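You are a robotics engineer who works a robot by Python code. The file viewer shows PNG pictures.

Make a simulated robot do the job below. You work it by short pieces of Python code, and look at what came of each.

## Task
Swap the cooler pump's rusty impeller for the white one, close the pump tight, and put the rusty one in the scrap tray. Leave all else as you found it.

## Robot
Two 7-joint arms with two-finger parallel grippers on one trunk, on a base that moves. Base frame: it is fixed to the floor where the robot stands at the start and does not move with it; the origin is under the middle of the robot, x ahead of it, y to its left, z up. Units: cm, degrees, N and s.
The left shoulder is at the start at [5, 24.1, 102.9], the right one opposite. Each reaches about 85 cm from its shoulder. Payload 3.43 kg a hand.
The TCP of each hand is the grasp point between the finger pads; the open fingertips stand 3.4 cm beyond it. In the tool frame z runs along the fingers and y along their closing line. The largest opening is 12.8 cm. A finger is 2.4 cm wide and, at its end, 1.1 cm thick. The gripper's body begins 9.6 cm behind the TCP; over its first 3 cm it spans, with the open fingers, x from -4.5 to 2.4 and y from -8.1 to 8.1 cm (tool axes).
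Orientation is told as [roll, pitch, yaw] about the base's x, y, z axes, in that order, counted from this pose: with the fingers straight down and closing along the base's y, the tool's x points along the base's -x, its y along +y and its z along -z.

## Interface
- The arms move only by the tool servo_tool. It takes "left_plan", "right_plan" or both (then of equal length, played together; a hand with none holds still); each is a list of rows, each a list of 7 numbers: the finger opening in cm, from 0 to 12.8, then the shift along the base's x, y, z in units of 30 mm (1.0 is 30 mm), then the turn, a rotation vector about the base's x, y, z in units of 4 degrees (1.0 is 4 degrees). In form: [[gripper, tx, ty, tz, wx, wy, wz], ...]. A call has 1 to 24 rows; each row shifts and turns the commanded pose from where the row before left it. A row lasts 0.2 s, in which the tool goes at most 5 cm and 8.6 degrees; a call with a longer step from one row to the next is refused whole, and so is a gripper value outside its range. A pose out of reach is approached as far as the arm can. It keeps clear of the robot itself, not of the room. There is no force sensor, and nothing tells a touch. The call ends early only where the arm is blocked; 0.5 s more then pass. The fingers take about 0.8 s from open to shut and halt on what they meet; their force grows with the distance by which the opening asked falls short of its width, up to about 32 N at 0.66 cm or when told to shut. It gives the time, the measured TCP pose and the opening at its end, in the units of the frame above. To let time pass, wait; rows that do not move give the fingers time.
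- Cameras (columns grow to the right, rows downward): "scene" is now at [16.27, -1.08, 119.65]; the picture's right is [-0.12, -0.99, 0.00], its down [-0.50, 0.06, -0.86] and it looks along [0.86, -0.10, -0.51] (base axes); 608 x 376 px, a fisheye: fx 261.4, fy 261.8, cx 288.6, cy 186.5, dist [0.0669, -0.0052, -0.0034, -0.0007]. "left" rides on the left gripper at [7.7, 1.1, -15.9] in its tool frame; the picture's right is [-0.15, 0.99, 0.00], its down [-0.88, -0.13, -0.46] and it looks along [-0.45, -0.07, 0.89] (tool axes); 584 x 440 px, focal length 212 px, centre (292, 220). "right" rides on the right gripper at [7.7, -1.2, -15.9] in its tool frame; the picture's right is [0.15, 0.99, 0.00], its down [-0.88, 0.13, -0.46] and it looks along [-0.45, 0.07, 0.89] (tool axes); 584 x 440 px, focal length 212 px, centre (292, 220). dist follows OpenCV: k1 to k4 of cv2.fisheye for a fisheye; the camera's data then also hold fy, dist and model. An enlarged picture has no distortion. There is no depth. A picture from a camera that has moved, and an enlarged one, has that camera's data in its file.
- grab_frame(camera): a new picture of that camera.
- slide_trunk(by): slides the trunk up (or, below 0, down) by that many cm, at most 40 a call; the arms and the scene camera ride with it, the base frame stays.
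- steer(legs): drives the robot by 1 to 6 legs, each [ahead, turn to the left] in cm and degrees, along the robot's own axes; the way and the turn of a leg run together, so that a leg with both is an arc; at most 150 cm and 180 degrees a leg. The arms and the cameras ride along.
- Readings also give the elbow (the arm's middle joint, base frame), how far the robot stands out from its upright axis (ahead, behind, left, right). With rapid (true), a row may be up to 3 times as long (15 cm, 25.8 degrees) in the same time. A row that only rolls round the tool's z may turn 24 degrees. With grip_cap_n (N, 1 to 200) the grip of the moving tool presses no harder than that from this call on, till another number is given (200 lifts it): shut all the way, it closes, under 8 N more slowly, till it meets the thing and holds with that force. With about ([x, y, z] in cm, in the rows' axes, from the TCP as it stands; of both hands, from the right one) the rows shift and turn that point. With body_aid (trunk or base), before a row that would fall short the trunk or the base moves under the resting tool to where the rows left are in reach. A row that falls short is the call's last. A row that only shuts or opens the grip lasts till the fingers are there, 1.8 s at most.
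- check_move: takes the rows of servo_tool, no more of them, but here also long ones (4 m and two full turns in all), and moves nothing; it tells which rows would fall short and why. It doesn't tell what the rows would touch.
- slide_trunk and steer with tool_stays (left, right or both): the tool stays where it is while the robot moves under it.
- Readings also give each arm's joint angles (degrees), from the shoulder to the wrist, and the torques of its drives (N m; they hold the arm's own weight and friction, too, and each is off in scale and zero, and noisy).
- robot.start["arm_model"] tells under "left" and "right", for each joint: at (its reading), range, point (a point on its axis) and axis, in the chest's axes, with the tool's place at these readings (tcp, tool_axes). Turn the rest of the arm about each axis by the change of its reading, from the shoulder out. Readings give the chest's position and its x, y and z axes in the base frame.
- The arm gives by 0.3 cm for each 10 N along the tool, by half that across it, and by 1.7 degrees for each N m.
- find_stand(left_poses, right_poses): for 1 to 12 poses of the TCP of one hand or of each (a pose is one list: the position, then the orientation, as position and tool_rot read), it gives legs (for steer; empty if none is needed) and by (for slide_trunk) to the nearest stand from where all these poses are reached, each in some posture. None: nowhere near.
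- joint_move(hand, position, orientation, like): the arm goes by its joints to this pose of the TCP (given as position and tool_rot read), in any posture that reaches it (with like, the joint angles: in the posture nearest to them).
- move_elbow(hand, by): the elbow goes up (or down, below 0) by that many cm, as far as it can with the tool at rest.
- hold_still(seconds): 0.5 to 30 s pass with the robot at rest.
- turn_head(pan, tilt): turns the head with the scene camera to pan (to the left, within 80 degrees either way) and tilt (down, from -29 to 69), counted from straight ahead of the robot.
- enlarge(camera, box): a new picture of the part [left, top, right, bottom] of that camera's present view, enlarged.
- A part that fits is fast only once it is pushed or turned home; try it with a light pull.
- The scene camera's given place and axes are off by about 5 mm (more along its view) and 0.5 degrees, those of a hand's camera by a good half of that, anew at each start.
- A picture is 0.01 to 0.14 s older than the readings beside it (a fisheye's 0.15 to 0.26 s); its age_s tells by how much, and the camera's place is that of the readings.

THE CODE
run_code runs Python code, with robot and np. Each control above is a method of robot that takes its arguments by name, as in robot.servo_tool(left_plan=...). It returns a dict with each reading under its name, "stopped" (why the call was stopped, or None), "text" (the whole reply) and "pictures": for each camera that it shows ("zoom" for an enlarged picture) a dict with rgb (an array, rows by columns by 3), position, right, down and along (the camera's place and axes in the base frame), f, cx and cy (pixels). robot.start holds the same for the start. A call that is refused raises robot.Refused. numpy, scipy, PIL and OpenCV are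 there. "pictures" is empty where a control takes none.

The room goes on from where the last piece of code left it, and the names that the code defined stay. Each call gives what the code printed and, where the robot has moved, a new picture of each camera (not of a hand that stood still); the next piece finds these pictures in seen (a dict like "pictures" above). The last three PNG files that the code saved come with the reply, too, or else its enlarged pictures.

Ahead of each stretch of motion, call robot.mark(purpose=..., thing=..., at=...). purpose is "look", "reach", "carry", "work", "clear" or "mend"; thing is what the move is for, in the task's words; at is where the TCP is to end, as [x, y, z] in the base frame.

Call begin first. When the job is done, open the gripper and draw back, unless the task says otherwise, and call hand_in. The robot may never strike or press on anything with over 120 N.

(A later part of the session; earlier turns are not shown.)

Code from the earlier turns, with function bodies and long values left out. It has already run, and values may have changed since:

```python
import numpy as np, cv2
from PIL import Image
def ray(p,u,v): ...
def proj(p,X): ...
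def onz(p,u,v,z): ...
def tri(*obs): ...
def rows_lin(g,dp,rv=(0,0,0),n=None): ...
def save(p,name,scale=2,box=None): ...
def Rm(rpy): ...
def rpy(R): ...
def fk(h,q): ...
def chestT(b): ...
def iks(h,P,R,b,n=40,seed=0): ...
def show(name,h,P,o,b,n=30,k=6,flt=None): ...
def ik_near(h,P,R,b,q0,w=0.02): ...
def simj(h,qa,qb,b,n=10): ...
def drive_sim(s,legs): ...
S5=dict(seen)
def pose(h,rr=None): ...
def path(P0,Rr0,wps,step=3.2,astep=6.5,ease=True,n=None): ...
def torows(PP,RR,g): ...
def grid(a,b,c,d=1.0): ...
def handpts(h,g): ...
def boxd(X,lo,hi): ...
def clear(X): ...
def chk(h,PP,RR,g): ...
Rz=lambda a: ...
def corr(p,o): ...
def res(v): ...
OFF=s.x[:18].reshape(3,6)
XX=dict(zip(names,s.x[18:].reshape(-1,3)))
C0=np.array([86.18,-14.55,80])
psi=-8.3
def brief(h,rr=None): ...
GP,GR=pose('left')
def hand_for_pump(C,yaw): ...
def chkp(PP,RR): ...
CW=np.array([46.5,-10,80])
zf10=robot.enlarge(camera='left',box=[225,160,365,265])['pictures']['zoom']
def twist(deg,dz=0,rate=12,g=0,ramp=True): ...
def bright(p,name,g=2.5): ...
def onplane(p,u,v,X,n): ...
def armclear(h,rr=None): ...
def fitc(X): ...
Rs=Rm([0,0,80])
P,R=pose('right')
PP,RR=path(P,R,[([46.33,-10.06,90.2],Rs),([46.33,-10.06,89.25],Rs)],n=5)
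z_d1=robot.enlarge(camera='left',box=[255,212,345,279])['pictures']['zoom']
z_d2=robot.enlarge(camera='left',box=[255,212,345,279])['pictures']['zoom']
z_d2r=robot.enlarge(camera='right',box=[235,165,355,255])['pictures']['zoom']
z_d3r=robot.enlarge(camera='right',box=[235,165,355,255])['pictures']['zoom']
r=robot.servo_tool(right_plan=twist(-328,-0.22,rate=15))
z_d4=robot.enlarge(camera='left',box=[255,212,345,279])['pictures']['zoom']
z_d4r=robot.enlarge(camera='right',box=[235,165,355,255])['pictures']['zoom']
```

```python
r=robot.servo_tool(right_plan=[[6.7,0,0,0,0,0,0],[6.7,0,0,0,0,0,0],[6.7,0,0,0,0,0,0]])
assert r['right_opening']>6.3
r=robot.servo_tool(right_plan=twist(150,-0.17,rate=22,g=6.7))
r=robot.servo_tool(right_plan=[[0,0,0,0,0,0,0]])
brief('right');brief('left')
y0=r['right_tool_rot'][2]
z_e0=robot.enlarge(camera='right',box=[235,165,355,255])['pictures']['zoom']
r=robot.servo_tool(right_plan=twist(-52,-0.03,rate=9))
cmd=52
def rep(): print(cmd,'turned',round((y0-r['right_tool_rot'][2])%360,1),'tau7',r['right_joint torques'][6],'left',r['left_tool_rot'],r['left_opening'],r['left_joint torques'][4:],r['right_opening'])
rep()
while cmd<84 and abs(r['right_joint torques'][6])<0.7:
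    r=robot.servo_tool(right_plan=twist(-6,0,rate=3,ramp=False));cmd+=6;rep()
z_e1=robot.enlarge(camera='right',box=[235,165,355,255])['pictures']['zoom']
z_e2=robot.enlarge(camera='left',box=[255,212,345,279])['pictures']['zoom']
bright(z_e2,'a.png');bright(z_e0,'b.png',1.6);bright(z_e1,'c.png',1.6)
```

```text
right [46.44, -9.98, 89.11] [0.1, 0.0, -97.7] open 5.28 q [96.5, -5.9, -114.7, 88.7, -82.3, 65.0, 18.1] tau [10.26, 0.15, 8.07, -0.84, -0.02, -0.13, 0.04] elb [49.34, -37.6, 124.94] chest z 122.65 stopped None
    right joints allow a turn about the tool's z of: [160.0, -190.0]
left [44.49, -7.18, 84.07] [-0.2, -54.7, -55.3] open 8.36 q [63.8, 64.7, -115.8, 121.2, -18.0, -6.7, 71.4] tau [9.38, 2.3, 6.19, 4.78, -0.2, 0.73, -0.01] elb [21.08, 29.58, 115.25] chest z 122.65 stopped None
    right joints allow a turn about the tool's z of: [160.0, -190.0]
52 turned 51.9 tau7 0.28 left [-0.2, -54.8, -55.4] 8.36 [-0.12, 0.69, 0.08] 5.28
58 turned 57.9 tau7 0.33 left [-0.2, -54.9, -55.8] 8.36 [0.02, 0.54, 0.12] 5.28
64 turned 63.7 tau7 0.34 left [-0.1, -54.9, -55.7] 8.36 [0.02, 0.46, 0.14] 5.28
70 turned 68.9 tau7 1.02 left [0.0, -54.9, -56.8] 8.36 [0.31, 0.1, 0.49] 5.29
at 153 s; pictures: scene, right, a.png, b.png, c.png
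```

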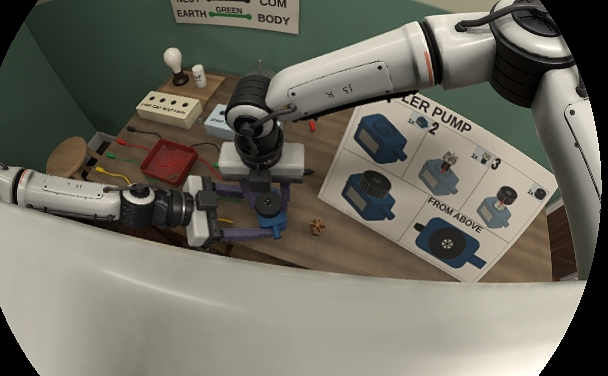

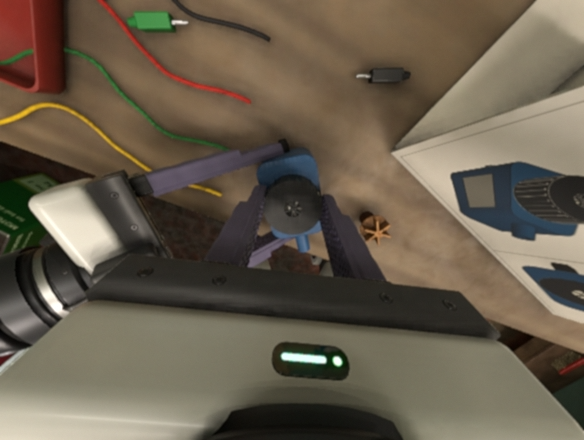

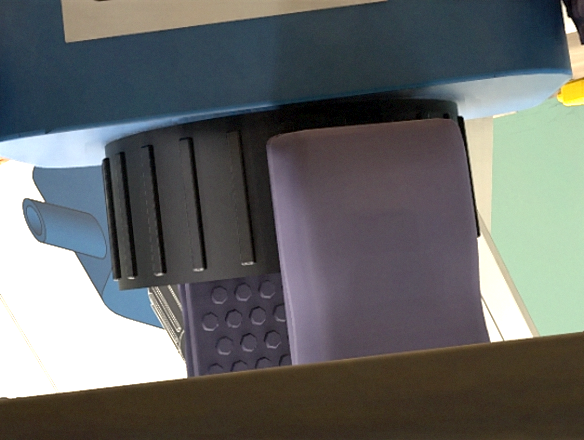

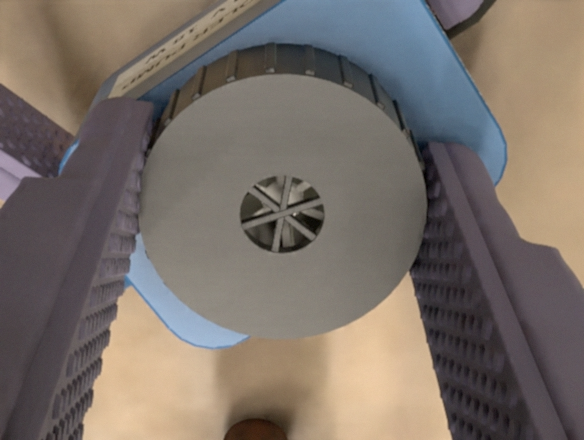

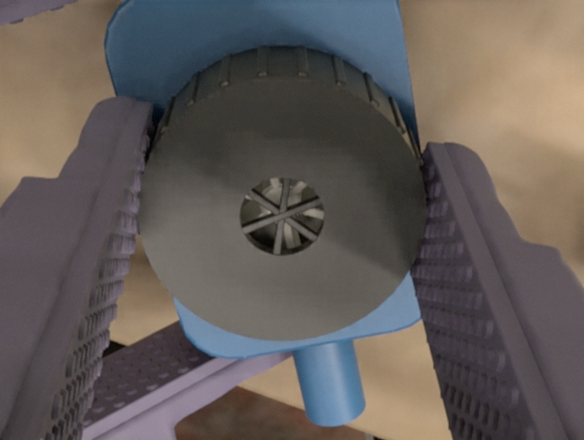

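```python
robot.mark(purpose='clear',thing='pump cap',at=[43,-46,108])
r=robot.servo_tool(right_plan=[[7.0,0,0,0,0,0,0]])
brief('right');brief('left')
P,R=pose('right')
wps=[([46.4,-10.1,93.5],R),([45.5,-20,101],Rm([0,0,-158])),([43,-46,108],Rm([0,0,-135]))]
PP,RR=path(P,R,wps,step=3.6)
rows=torows(PP,RR,(7.0,12.8))
for x in rows[:3]: x[0]=7.0
print(len(rows),chk('right',PP,RR,12))
t=robot.check_move(right_plan=rows)['text'];print(t)
if t.startswith('every'):
    r=robot.servo_tool(right_plan=rows)
    brief('right');brief('left')
    z_f1=robot.enlarge(camera='left',box=[225,160,365,265])['pictures']['zoom']
    z_f2=robot.enlarge(camera='scene',box=[240,180,305,245])['pictures']['zoom']
    both=np.vstack([zf10['rgb'][240:440],z_f1['rgb'][240:440]])
    Image.fromarray((255*np.clip(both/255*3,0,1)**.8).astype('uint8')).resize((1168,800)).save('a.png')
    Image.fromarray(z_f2['rgb']).save('b.png')
```

```text
right [46.36, -9.98, 88.98] [0.0, 0.4, -167.8] open 6.98 q [100.8, -7.8, -118.5, 89.2, -77.6, 60.8, 87.7] tau [9.87, 0.45, 7.31, -1.38, -0.14, -0.14, 0.07] elb [48.87, -36.26, 126.99] chest z 122.05 stopped None
    right joints allow a turn about the tool's z of: [90.0, -260.0]
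left [44.49, -7.22, 84.1] [-0.1, -54.6, -55.1] open 8.36 q [65.1, 64.9, -116.8, 121.9, -17.4, -7.0, 71.3] tau [9.42, 2.67, 5.79, 4.35, -0.22, 0.82, -0.04] elb [21.1, 30.07, 115.08] chest z 122.05 stopped None
    right joints allow a turn about the tool's z of: [90.0, -260.0]
16 {'board': (7.1, 0), 'table': (5.6, 0), 'wall': (33.6, 2), 'box': (16.0, 0), 'motor': (21.1, 0), 'shaft': (28.1, 0), 'red': (24.4, 0), 'black': (9.9, 0), 'tray': (17.0, 0)}
every row is in reach
right [42.92, -46.01, 108.02] [0.1, -0.2, -135.4] open 12.76 q [128.9, 73.2, -108.1, 139.5, -68.4, 94.5, 29.6] tau [5.64, -3.34, 6.58, -1.82, 0.09, 0.0, 0.09] elb [33.05, -74.13, 128.35] chest z 122.45 stopped None
    right joints allow a turn about the tool's z of: [140.0, -200.0]
left [44.5, -7.17, 84.06] [-0.1, -54.6, -55.1] open 8.36 q [64.4, 64.8, -116.3, 121.5, -17.7, -6.8, 71.4] tau [9.56, 2.15, 6.0, 4.84, -0.2, 0.78, -0.04] elb [20.98, 29.97, 115.1] chest z 122.45 stopped None
    right joints allow a turn about the tool's z of: [140.0, -200.0]
at 158 s; pictures: scene, right, a.png, b.png
```

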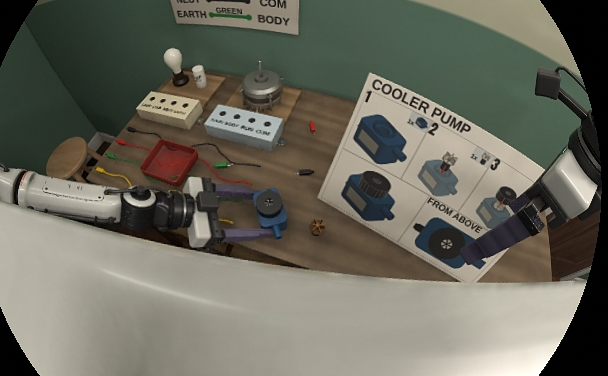

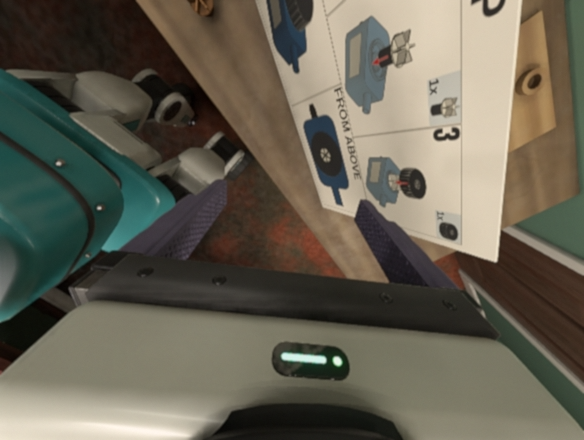

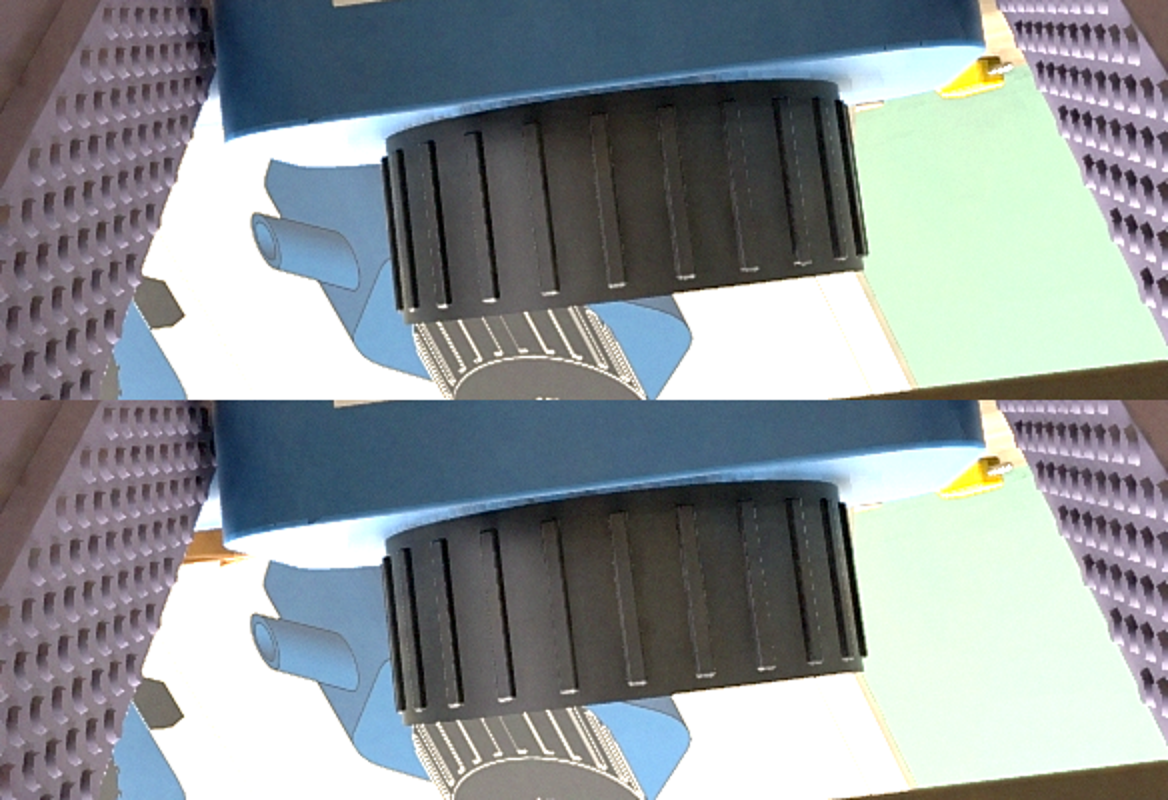

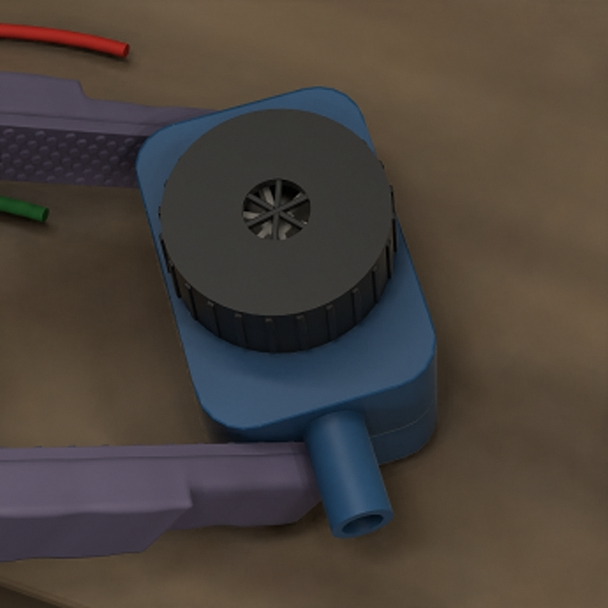

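```python
P,R=pose('left')
home=C0+Rz(psi)@[-0.15,0,0]
wps=[hand_for_pump(CW+[0.4,0.1,2.2],-54.5),hand_for_pump([53,-9,86],-45),hand_for_pump([66,-9.2,88],-22),hand_for_pump([79,-11.8,86.3],-11),hand_for_pump(home+[-0.6,0.1,1.5],psi)]
PP,RR=path(P,R,wps,step=2.8,astep=5)
rows=torows(PP,RR,0)
print(len(rows),chk('left',PP,RR,8.4),chkp(PP,RR),wps[-1][0])
t=robot.check_move(left_plan=rows)['text'];print(t)
if t.startswith('every'):
    robot.mark(purpose='carry',thing='cooler pump',at=[82.7,-14.1,83.95])
    r=robot.servo_tool(left_plan=rows)
    brief('left')
```

```text
19 {'board': (2.9, 17), 'table': (1.1, 0), 'wall': (3.9, 19), 'box': (3.1, 18), 'motor': (2.5, 17), 'shaft': (9.9, 17), 'red': (4.8, 19), 'black': (4.8, 19), 'tray': (9.7, 0)} {'board': (4.8, 7), 'table': (0.1, 0), 'wall': (1.3, 19), 'box': (2.5, 7), 'motor': (3.3, 11), 'shaft': (10.4, 14), 'red': (2.9, 17), 'black': (5.3, 4), 'tray': (18.2, 5)} [ 82.07 -13.99  85.46]
every row is in reach
left [81.92, -13.94, 85.41] [-0.3, -54.7, -8.5] open 8.36 q [73.4, 3.2, -110.9, 50.8, 24.7, -29.1, 83.2] tau [21.13, -0.93, 5.88, -0.56, -0.83, 0.28, -0.09] elb [41.68, 4.9, 112.82] chest z 122.45 stopped None
    left joints allow a turn about the tool's z of: [290.0, -160.0]
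at 163 s; pictures: scene, left
```

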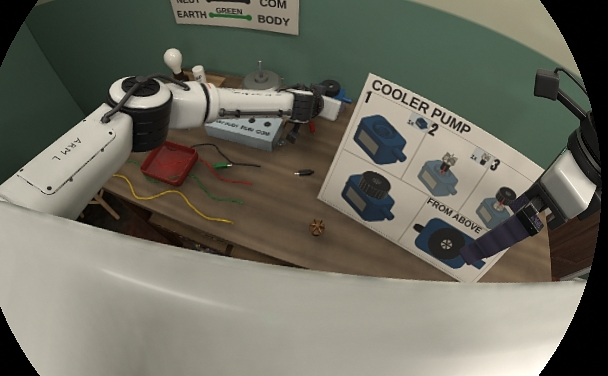

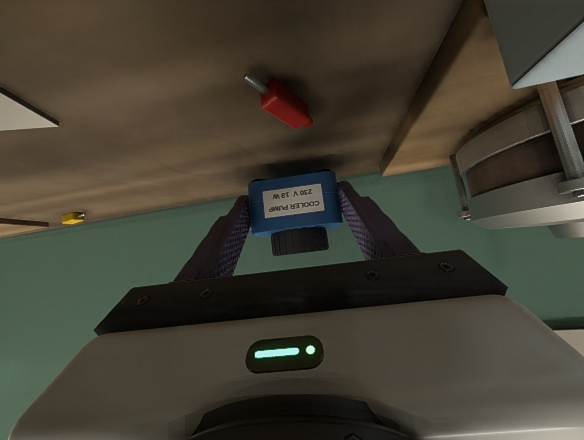

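```python
P,R=pose('left')
Pt,Rt=hand_for_pump(home+[0,0,-0.1],psi)
PP,RR=path(P,R,[(Pt+[-0.1,0,0.5],Rt),(Pt,Rt)],n=5)
r=robot.servo_tool(left_plan=torows(PP,RR,0))
brief('left')
z_h1=robot.enlarge(camera='left',box=[225,150,365,255])['pictures']['zoom']
z_t=robot.enlarge(camera='scene',box=[135,130,205,200])['pictures']['zoom']
print(r['left_position'][2]-GP[2])
```

```text
left [82.57, -14.17, 83.99] [0.2, -54.9, -8.5] open 8.36 q [70.9, 0.0, -110.8, 43.6, 24.6, -26.2, 82.2] tau [20.58, -1.84, 5.17, -0.5, -0.97, 0.37, 0.04] elb [41.44, 3.49, 111.6] chest z 122.45 stopped None
    left joints allow a turn about the tool's z of: [290.0, -160.0]
0.030000000000001137
at 164 s; pictures: scene, left, 236_zoom.png, 237_zoom.png
```

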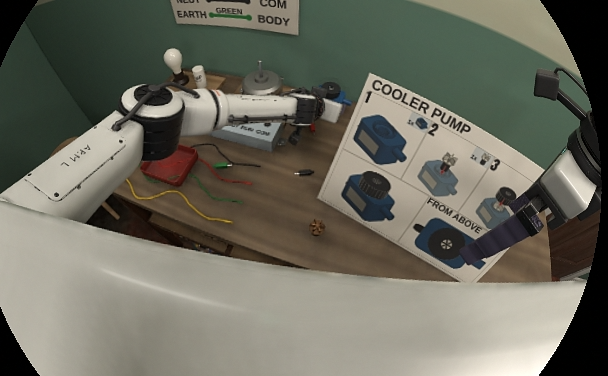

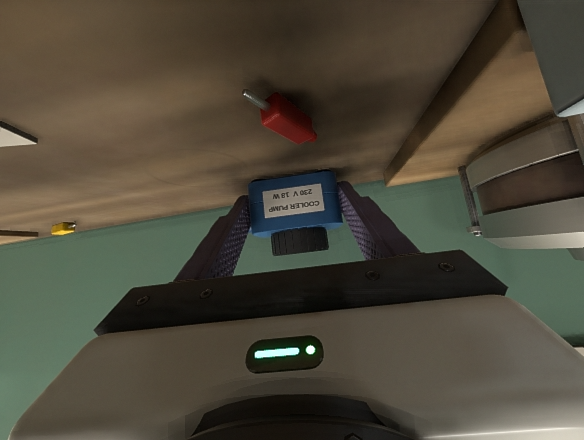

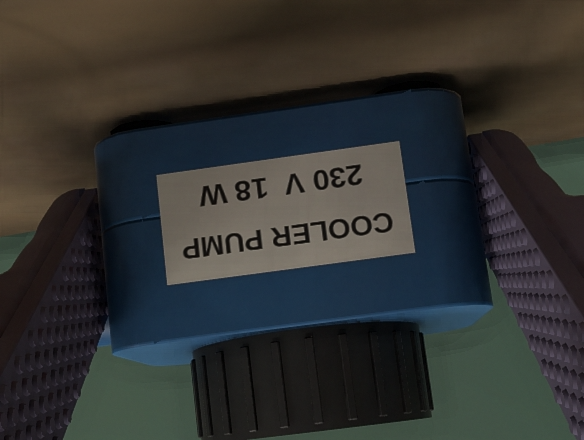

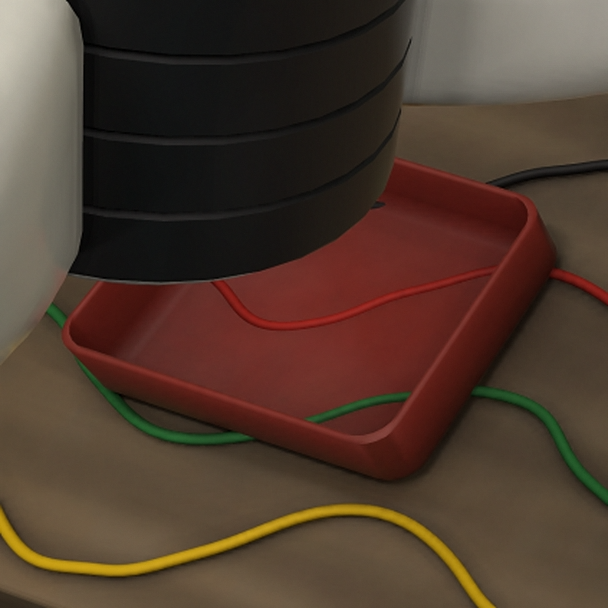

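```python
robot.mark(purpose='clear',thing='cooler pump',at=[77.7,-12.4,89])
r=robot.servo_tool(left_plan=[[10.2,0,0,0,0,0,0]])
brief('left')
P,R=pose('left')
RU=np.array([45.75,-20.65]);Rr_=Rm([0,0,-25])
wps=[(P-3*R[:,2]+[0,0,-.1],R),([76.5,-11.8,89.5],Rm([0,-53,-8.5])),([66,-8.5,96],Rm([0,-37,-11])),([53,-12,97.5],Rm([0,-13,-20])),([46.6,-19.5,94.5],Rm([0,-1,-25])),([*RU,90.0],Rr_)]
PP,RR=path(P,R,wps,step=3.2,astep=6.5)
rows=torows(PP,RR,10.2)
n=len(rows)
for i,x in enumerate(rows): x[0]=float(np.interp(i,[4,n-5],[10.2,5.0]))
print(n,chk('left',PP,RR,10.2))
t=robot.check_move(left_plan=rows)['text'];print(t)
if t.startswith('every') and chk('left',PP,RR,10.2)['board'][0]>1.8:
    robot.mark(purpose='reach',thing='rusty impeller',at=[45.75,-20.65,86.6])
    r=robot.servo_tool(left_plan=rows)
    brief('left')
    z_i1=robot.enlarge(camera='left',box=[245,150,345,225])['pictures']['zoom']
    z_t2=robot.enlarge(camera='scene',box=[135,130,205,200])['pictures']['zoom']
```

```text
left [82.6, -14.07, 83.92] [-0.3, -54.3, -8.1] open 10.18 q [71.0, -0.2, -110.9, 43.2, 26.1, -25.9, 81.3] tau [17.37, -0.84, 4.23, -0.83, -0.51, 0.34, -0.07] elb [41.55, 3.45, 111.75] chest z 122.45 stopped None
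    left joints allow a turn about the tool's z of: [290.0, -160.0]
19 {'board': (2.0, 2), 'table': (0.9, 0), 'wall': (3.3, 0), 'box': (3.1, 0), 'motor': (2.3, 7), 'shaft': (9.9, 5), 'red': (4.3, 1), 'black': (3.9, 0), 'tray': (20.3, 9)}
every row is in reach
left [45.95, -20.69, 89.99] [-0.1, -0.2, -25.1] open 4.96 q [96.3, 6.1, -111.7, 104.1, 91.0, -67.9, 62.8] tau [13.6, 1.01, 6.27, -0.3, 0.15, 0.0, -0.06] elb [42.95, 7.09, 124.82] chest z 121.99 stopped None
    left joints allow a turn about the tool's z of: [230.0, -110.0]
at 170 s; pictures: scene, left, 242_zoom.png, 243_zoom.png
```

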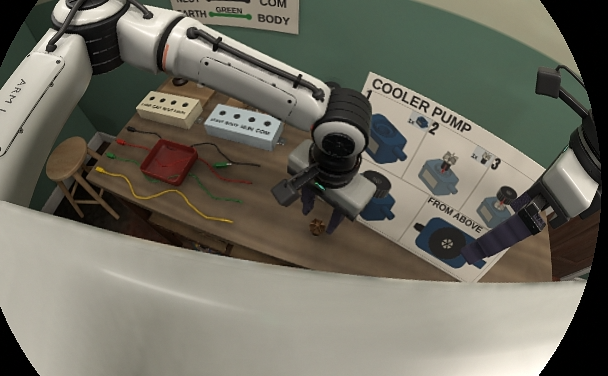

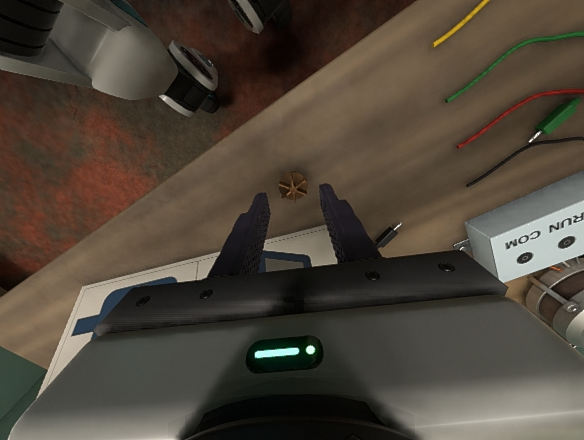

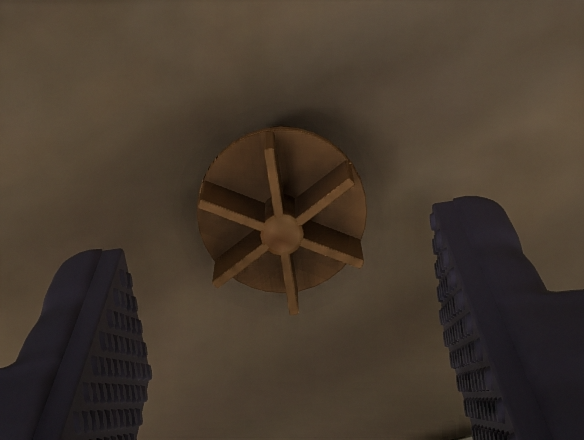

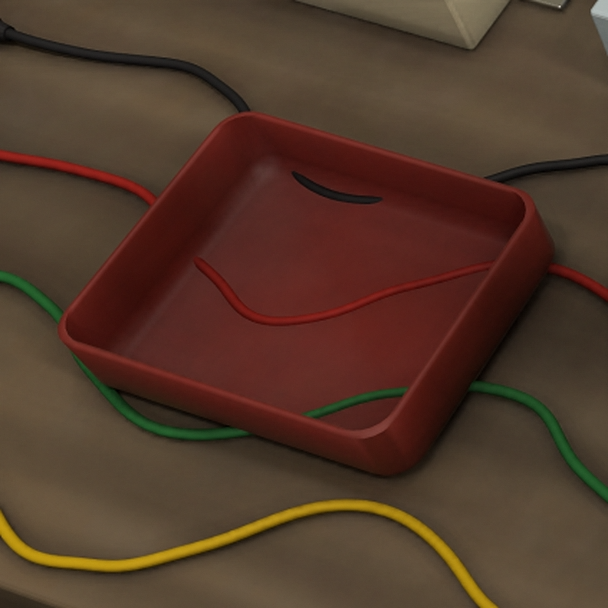

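```python
P,R=pose('left');cl=corr(z_i1,OFF[1]);g=r['left_opening']
for uv in [(121,250),(432,208),(151,378),(443,340)]: print(uv,R.T@(onz(cl,*uv,P[2]-3.4)-P))
tips=np.array([onz(cl,u,v,84.25) for u,v in [(269,149),(351,181),(361,264),(294,313),(215,286),(199,203)]]);c=tips.mean(0);d=tips-c
print(c,R.T@(c-P),np.degrees(np.arctan2(d[:,1],d[:,0])),np.linalg.norm(d,axis=1))
ct=corr(z_t2,OFF[0])
print('bottom corners',onz(ct,395,475,80),onz(ct,553,258,80))
for z in (82.5,83): print(z,[onz(ct,*uv,z) for uv in [(370,440),(527,195),(240,114),(62,335)]])
for uv in [(335,252),(300,365),(280,322),(400,292),(340,198),(230,290)]: print(uv,onz(ct,*uv,80.3))
print(tri((ct,370,440),(corr(S5['left'],OFF[1]),400,120)),tri((ct,527,195),(corr(S5['left'],OFF[1]),388,166)))
```

```text
(121, 250) [ 1.22 -2.62  3.4 ]
(432, 208) [1.19 2.45 3.39]
(151, 378) [-1.13 -2.57  3.41]
(443, 340) [-1.14  2.44  3.4 ]
[ 45.64 -20.66  84.25] [ 0.31 -0.09  5.74] [ 154.74   95.31   35.08  -24.65  -83.99 -144.86] [1.58 1.58 1.57 1.57 1.59 1.59]
bottom corners [46.95 15.16 80.  ] [56.79 14.3  80.  ]
82.5 [array([46.87, 14.96, 82.5 ]), array([57.56, 14.87, 82.5 ]), array([57.85, 26.65, 82.5 ]), array([47.5 , 27.06, 82.5 ])]
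83 [array([46.66, 14.61, 83.  ]), array([57.24, 14.53, 83.  ]), array([57.53, 26.2 , 83.  ]), array([47.28, 26.59, 83.  ])]
(335, 252) [54.53 21.79 80.3 ]
(300, 365) [49.81 20.39 80.3 ]
(280, 322) [51.22 22.04 80.3 ]
(400, 292) [53.63 18.64 80.3 ]
(340, 198) [56.78 22.91 80.3 ]
(230, 290) [51.92 24.5  80.3 ]
(array([46.68, 14.04, 83.24]), [0.39, 0.39]) (array([56.6 , 13.16, 84.25]), [0.49, 0.49])
at 170 s; pictures: none, as the robot has not moved
```

```python
P,R=pose('left')
PP,RR=path(P,R,[([45.62,-20.58,86.7],Rr_)],n=5)
r=robot.servo_tool(left_plan=torows(PP,RR,(4.96,4.2)))
brief('left')
r=robot.servo_tool(left_plan=[[0,0,0,0,0,0,0]])
brief('left')
z_j1=robot.enlarge(camera='left',box=[245,165,345,240])['pictures']['zoom']
zg=r['left_position'][2]
assert 2.6<r['left_opening']<3.0
P,R=pose('left')
TR=np.array([54.1,21.6]);Rt=Rm([0,0,0])
wps=[([45.7,-20.2,90],R),([47.5,-11,94.5],Rm([0,0,-20])),([52,12,95],Rm([0,0,-6])),([53.9,20.6,92.5],Rt),([*TR,zg+1.4],Rt)]
PP,RR=path(P,R,wps,step=3.4)
rows=torows(PP,RR,0)
print(len(rows),chk('left',PP,RR,2.8),[ (p.round(1)) for p in PP if 9<p[1]<19])
t=robot.check_move(left_plan=rows)['text'];print(t)
if t.startswith('every'):
    robot.mark(purpose='carry',thing='rusty impeller',at=[54.1,21.6,87.0])
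    r=robot.servo_tool(left_plan=rows)
    brief('left')
    z_j2=robot.enlarge(camera='left',box=[225,135,365,240])['pictures']['zoom']
    z_j3=robot.enlarge(camera='scene',box=[135,130,205,200])['pictures']['zoom']
```

```text
left [45.53, -20.7, 86.73] [0.0, -0.2, -24.8] open 4.15 q [92.6, 5.3, -114.7, 102.8, 86.9, -65.4, 63.9] tau [12.79, 0.31, 6.06, 0.02, 0.02, 0.13, 0.0] elb [42.71, 6.62, 123.02] chest z 122.2 stopped None
    left joints allow a turn about the tool's z of: [230.0, -110.0]
left [45.55, -20.7, 86.71] [0.0, -0.2, -24.8] open 2.81 q [92.6, 5.3, -114.7, 102.8, 86.8, -65.4, 63.9] tau [13.2, -0.05, 6.17, 0.07, 0.05, 0.15, -0.01] elb [42.71, 6.62, 123.02] chest z 122.2 stopped None
    left joints allow a turn about the tool's z of: [230.0, -110.0]
19 {'board': (6.5, 0), 'table': (3.3, 0), 'wall': (30.9, 18), 'box': (7.3, 18), 'motor': (15.1, 19), 'shaft': (24.3, 19), 'red': (25.0, 0), 'black': (10.7, 0), 'tray': (1.7, 19)} [array([51.8, 11. , 95. ]), array([52.4, 13.9, 94.9]), array([53.1, 17.2, 94.2])]
every row is in reach
left [54.08, 21.68, 88.13] [0.3, 0.1, -0.1] open 2.81 q [96.2, 55.7, -119.3, 84.5, 96.1, -66.7, 17.7] tau [13.69, -0.02, 5.79, -0.58, -0.09, 0.16, 0.04] elb [27.38, 27.93, 123.59] chest z 122.37 stopped None
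    left joints allow a turn about the tool's z of: [190.0, -150.0]
at 177 s; pictures: scene, left, 247_zoom.png, 250_zoom.png, 251_zoom.png
```

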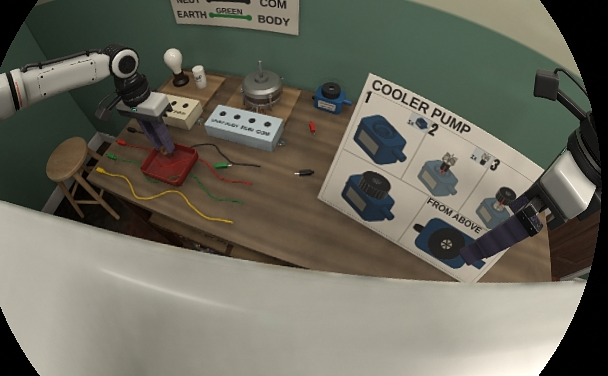

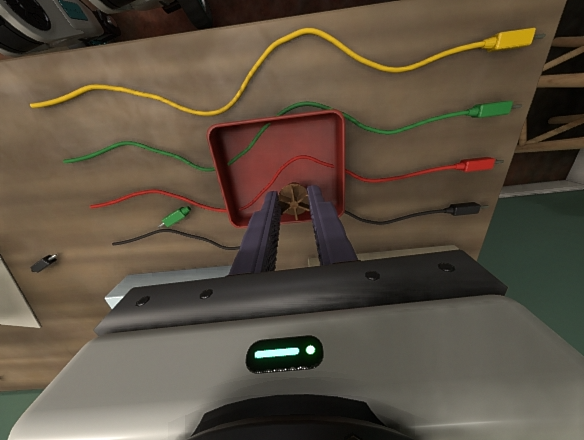

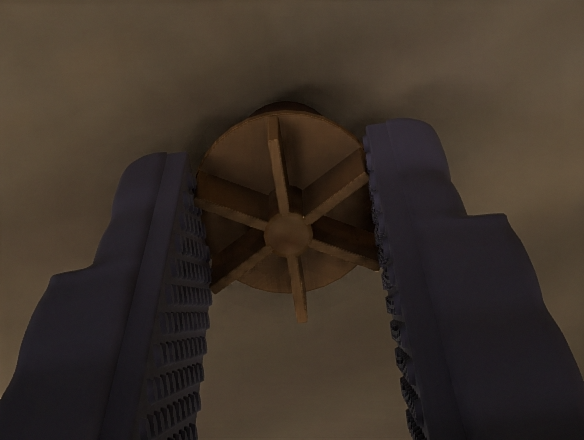

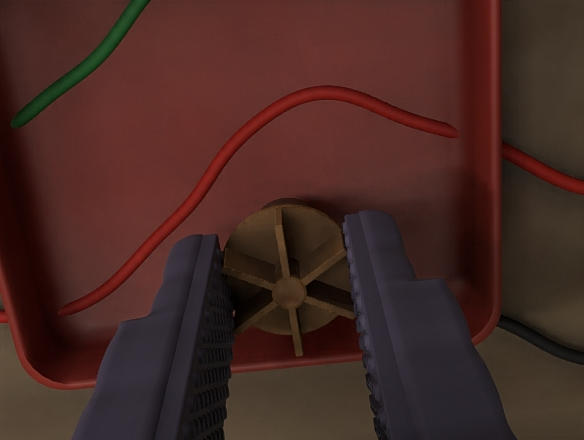

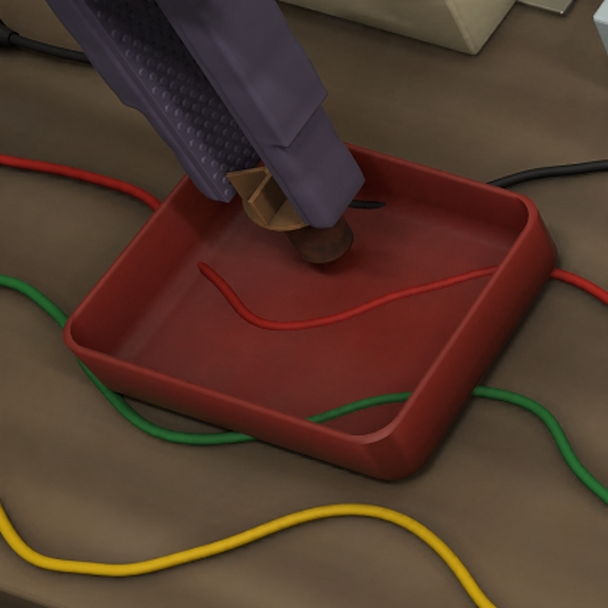

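```python
r=robot.servo_tool(left_plan=[[0,0,0,-x/3,0,0,0] for x in (.4,.45,.28,.15)])
brief('left')
z_k3=robot.enlarge(camera='scene',box=[150,140,190,180])['pictures']['zoom']
```

```text
left [54.04, 21.65, 87.07] [0.3, 0.1, -0.1] open 2.81 q [94.8, 55.3, -119.3, 83.7, 95.8, -65.5, 17.6] tau [11.55, -1.19, 5.34, -0.97, 0.02, 0.41, -0.08] elb [27.62, 27.9, 122.98] chest z 122.38 stopped None
    left joints allow a turn about the tool's z of: [190.0, -160.0]
at 178 s; pictures: scene, left, 254_zoom.png
```

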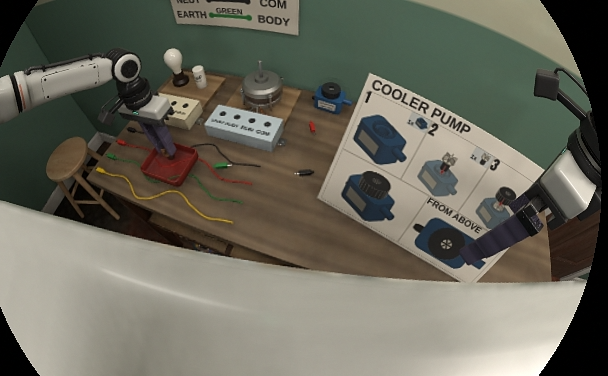

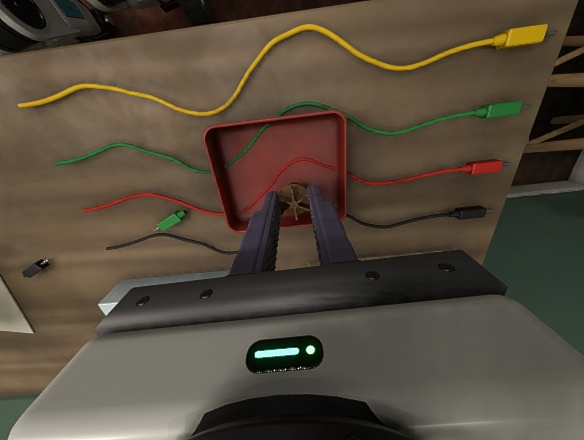

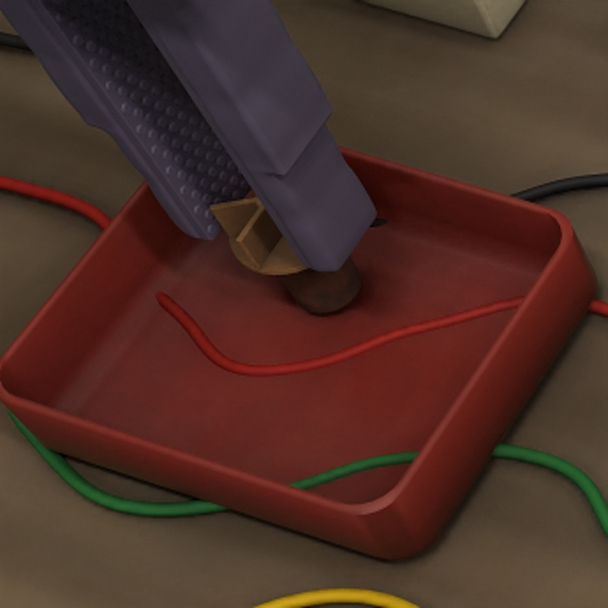

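```python
robot.mark(purpose='clear',thing='rusty impeller',at=[46,21,104])
r=robot.servo_tool(left_plan=[[g,0,0,0,0,0,0] for g in (2.6,3.0,3.7,5.0)])
brief('left')
P,R=pose('left')
PP,RR=path(P,R,[(P+[0,0,5],R),([46,21,104],Rm([0,0,0]))],step=3.2)
rows=torows(PP,RR,(5.0,12.8))
for x in rows[:2]: x[0]=5.0
r=robot.servo_tool(left_plan=rows)
brief('left');brief('right')
f1=robot.enlarge(camera='scene',box=[135,130,205,200])['pictures']['zoom']
f2=robot.enlarge(camera='scene',box=[295,70,365,140])['pictures']['zoom']
f3=robot.enlarge(camera='scene',box=[80,40,400,280])['pictures']['zoom']
print(proj(corr(f2,OFF[0]),XX['cap']))
```

```text
left [54.12, 21.76, 86.85] [0.4, 0.2, -0.1] open 4.99 q [94.5, 55.1, -119.3, 83.6, 95.7, -65.3, 17.7] tau [13.73, -0.82, 5.84, -0.58, 0.04, 0.11, -0.03] elb [27.89, 28.22, 122.87] chest z 122.36 stopped None
    left joints allow a turn about the tool's z of: [190.0, -160.0]
left [45.92, 20.93, 104.13] [-0.2, -0.2, -0.1] open 12.76 q [119.6, 73.2, -114.7, 107.4, 99.1, -90.9, 23.6] tau [9.51, -4.8, 6.49, -1.0, 0.14, 0.0, -0.03] elb [17.77, 31.08, 126.64] chest z 122.07 stopped None
    left joints allow a turn about the tool's z of: [190.0, -150.0]
right [42.93, -46.0, 108.03] [0.1, -0.3, -135.5] open 12.76 q [131.4, 72.6, -110.5, 139.2, -67.8, 94.0, 29.4] tau [5.2, -3.63, 6.34, -1.9, -0.06, -0.08, 0.06] elb [32.95, -73.98, 128.97] chest z 122.07 stopped None
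    left joints allow a turn about the tool's z of: [190.0, -150.0]
[300.03 168.54]
at 183 s; pictures: scene, left, 258_zoom.png, 259_zoom.png, 260_zoom.png
```

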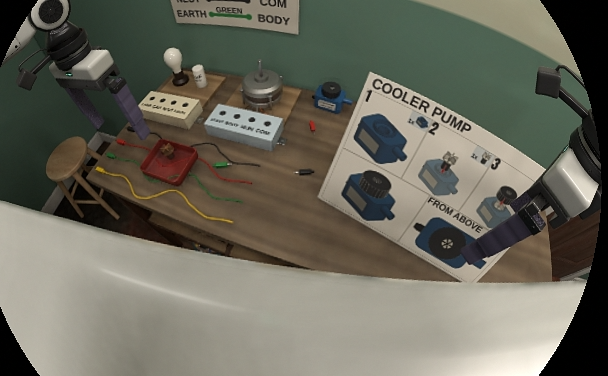

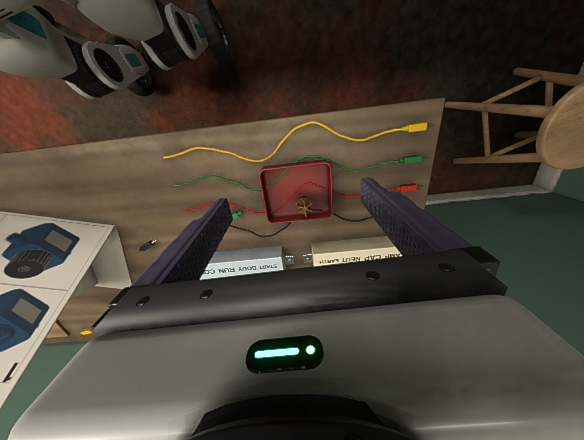

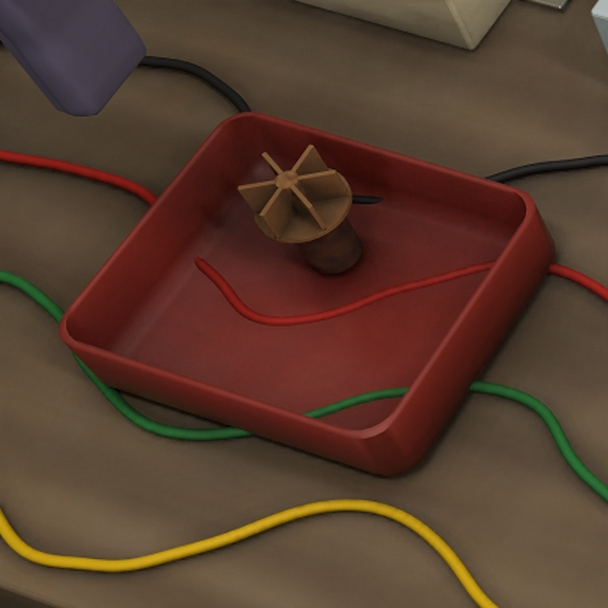

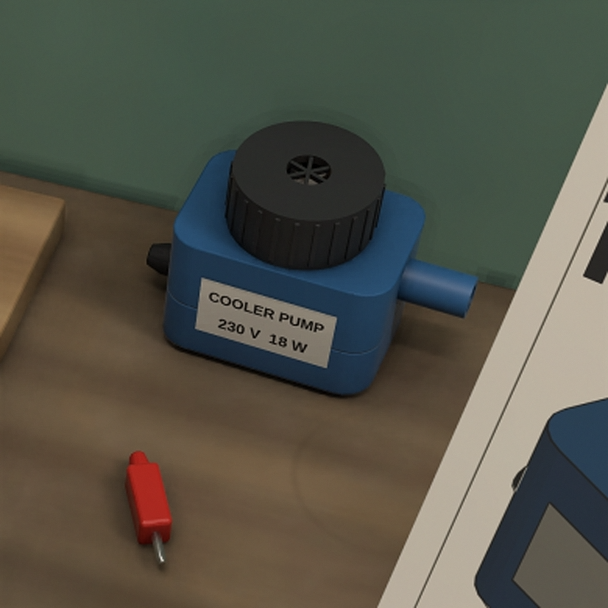

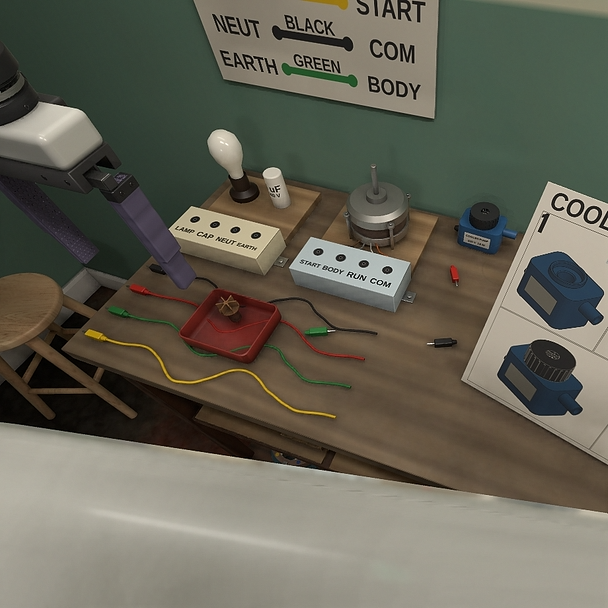

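Request:
hand_in()

```text
Handed in.
```

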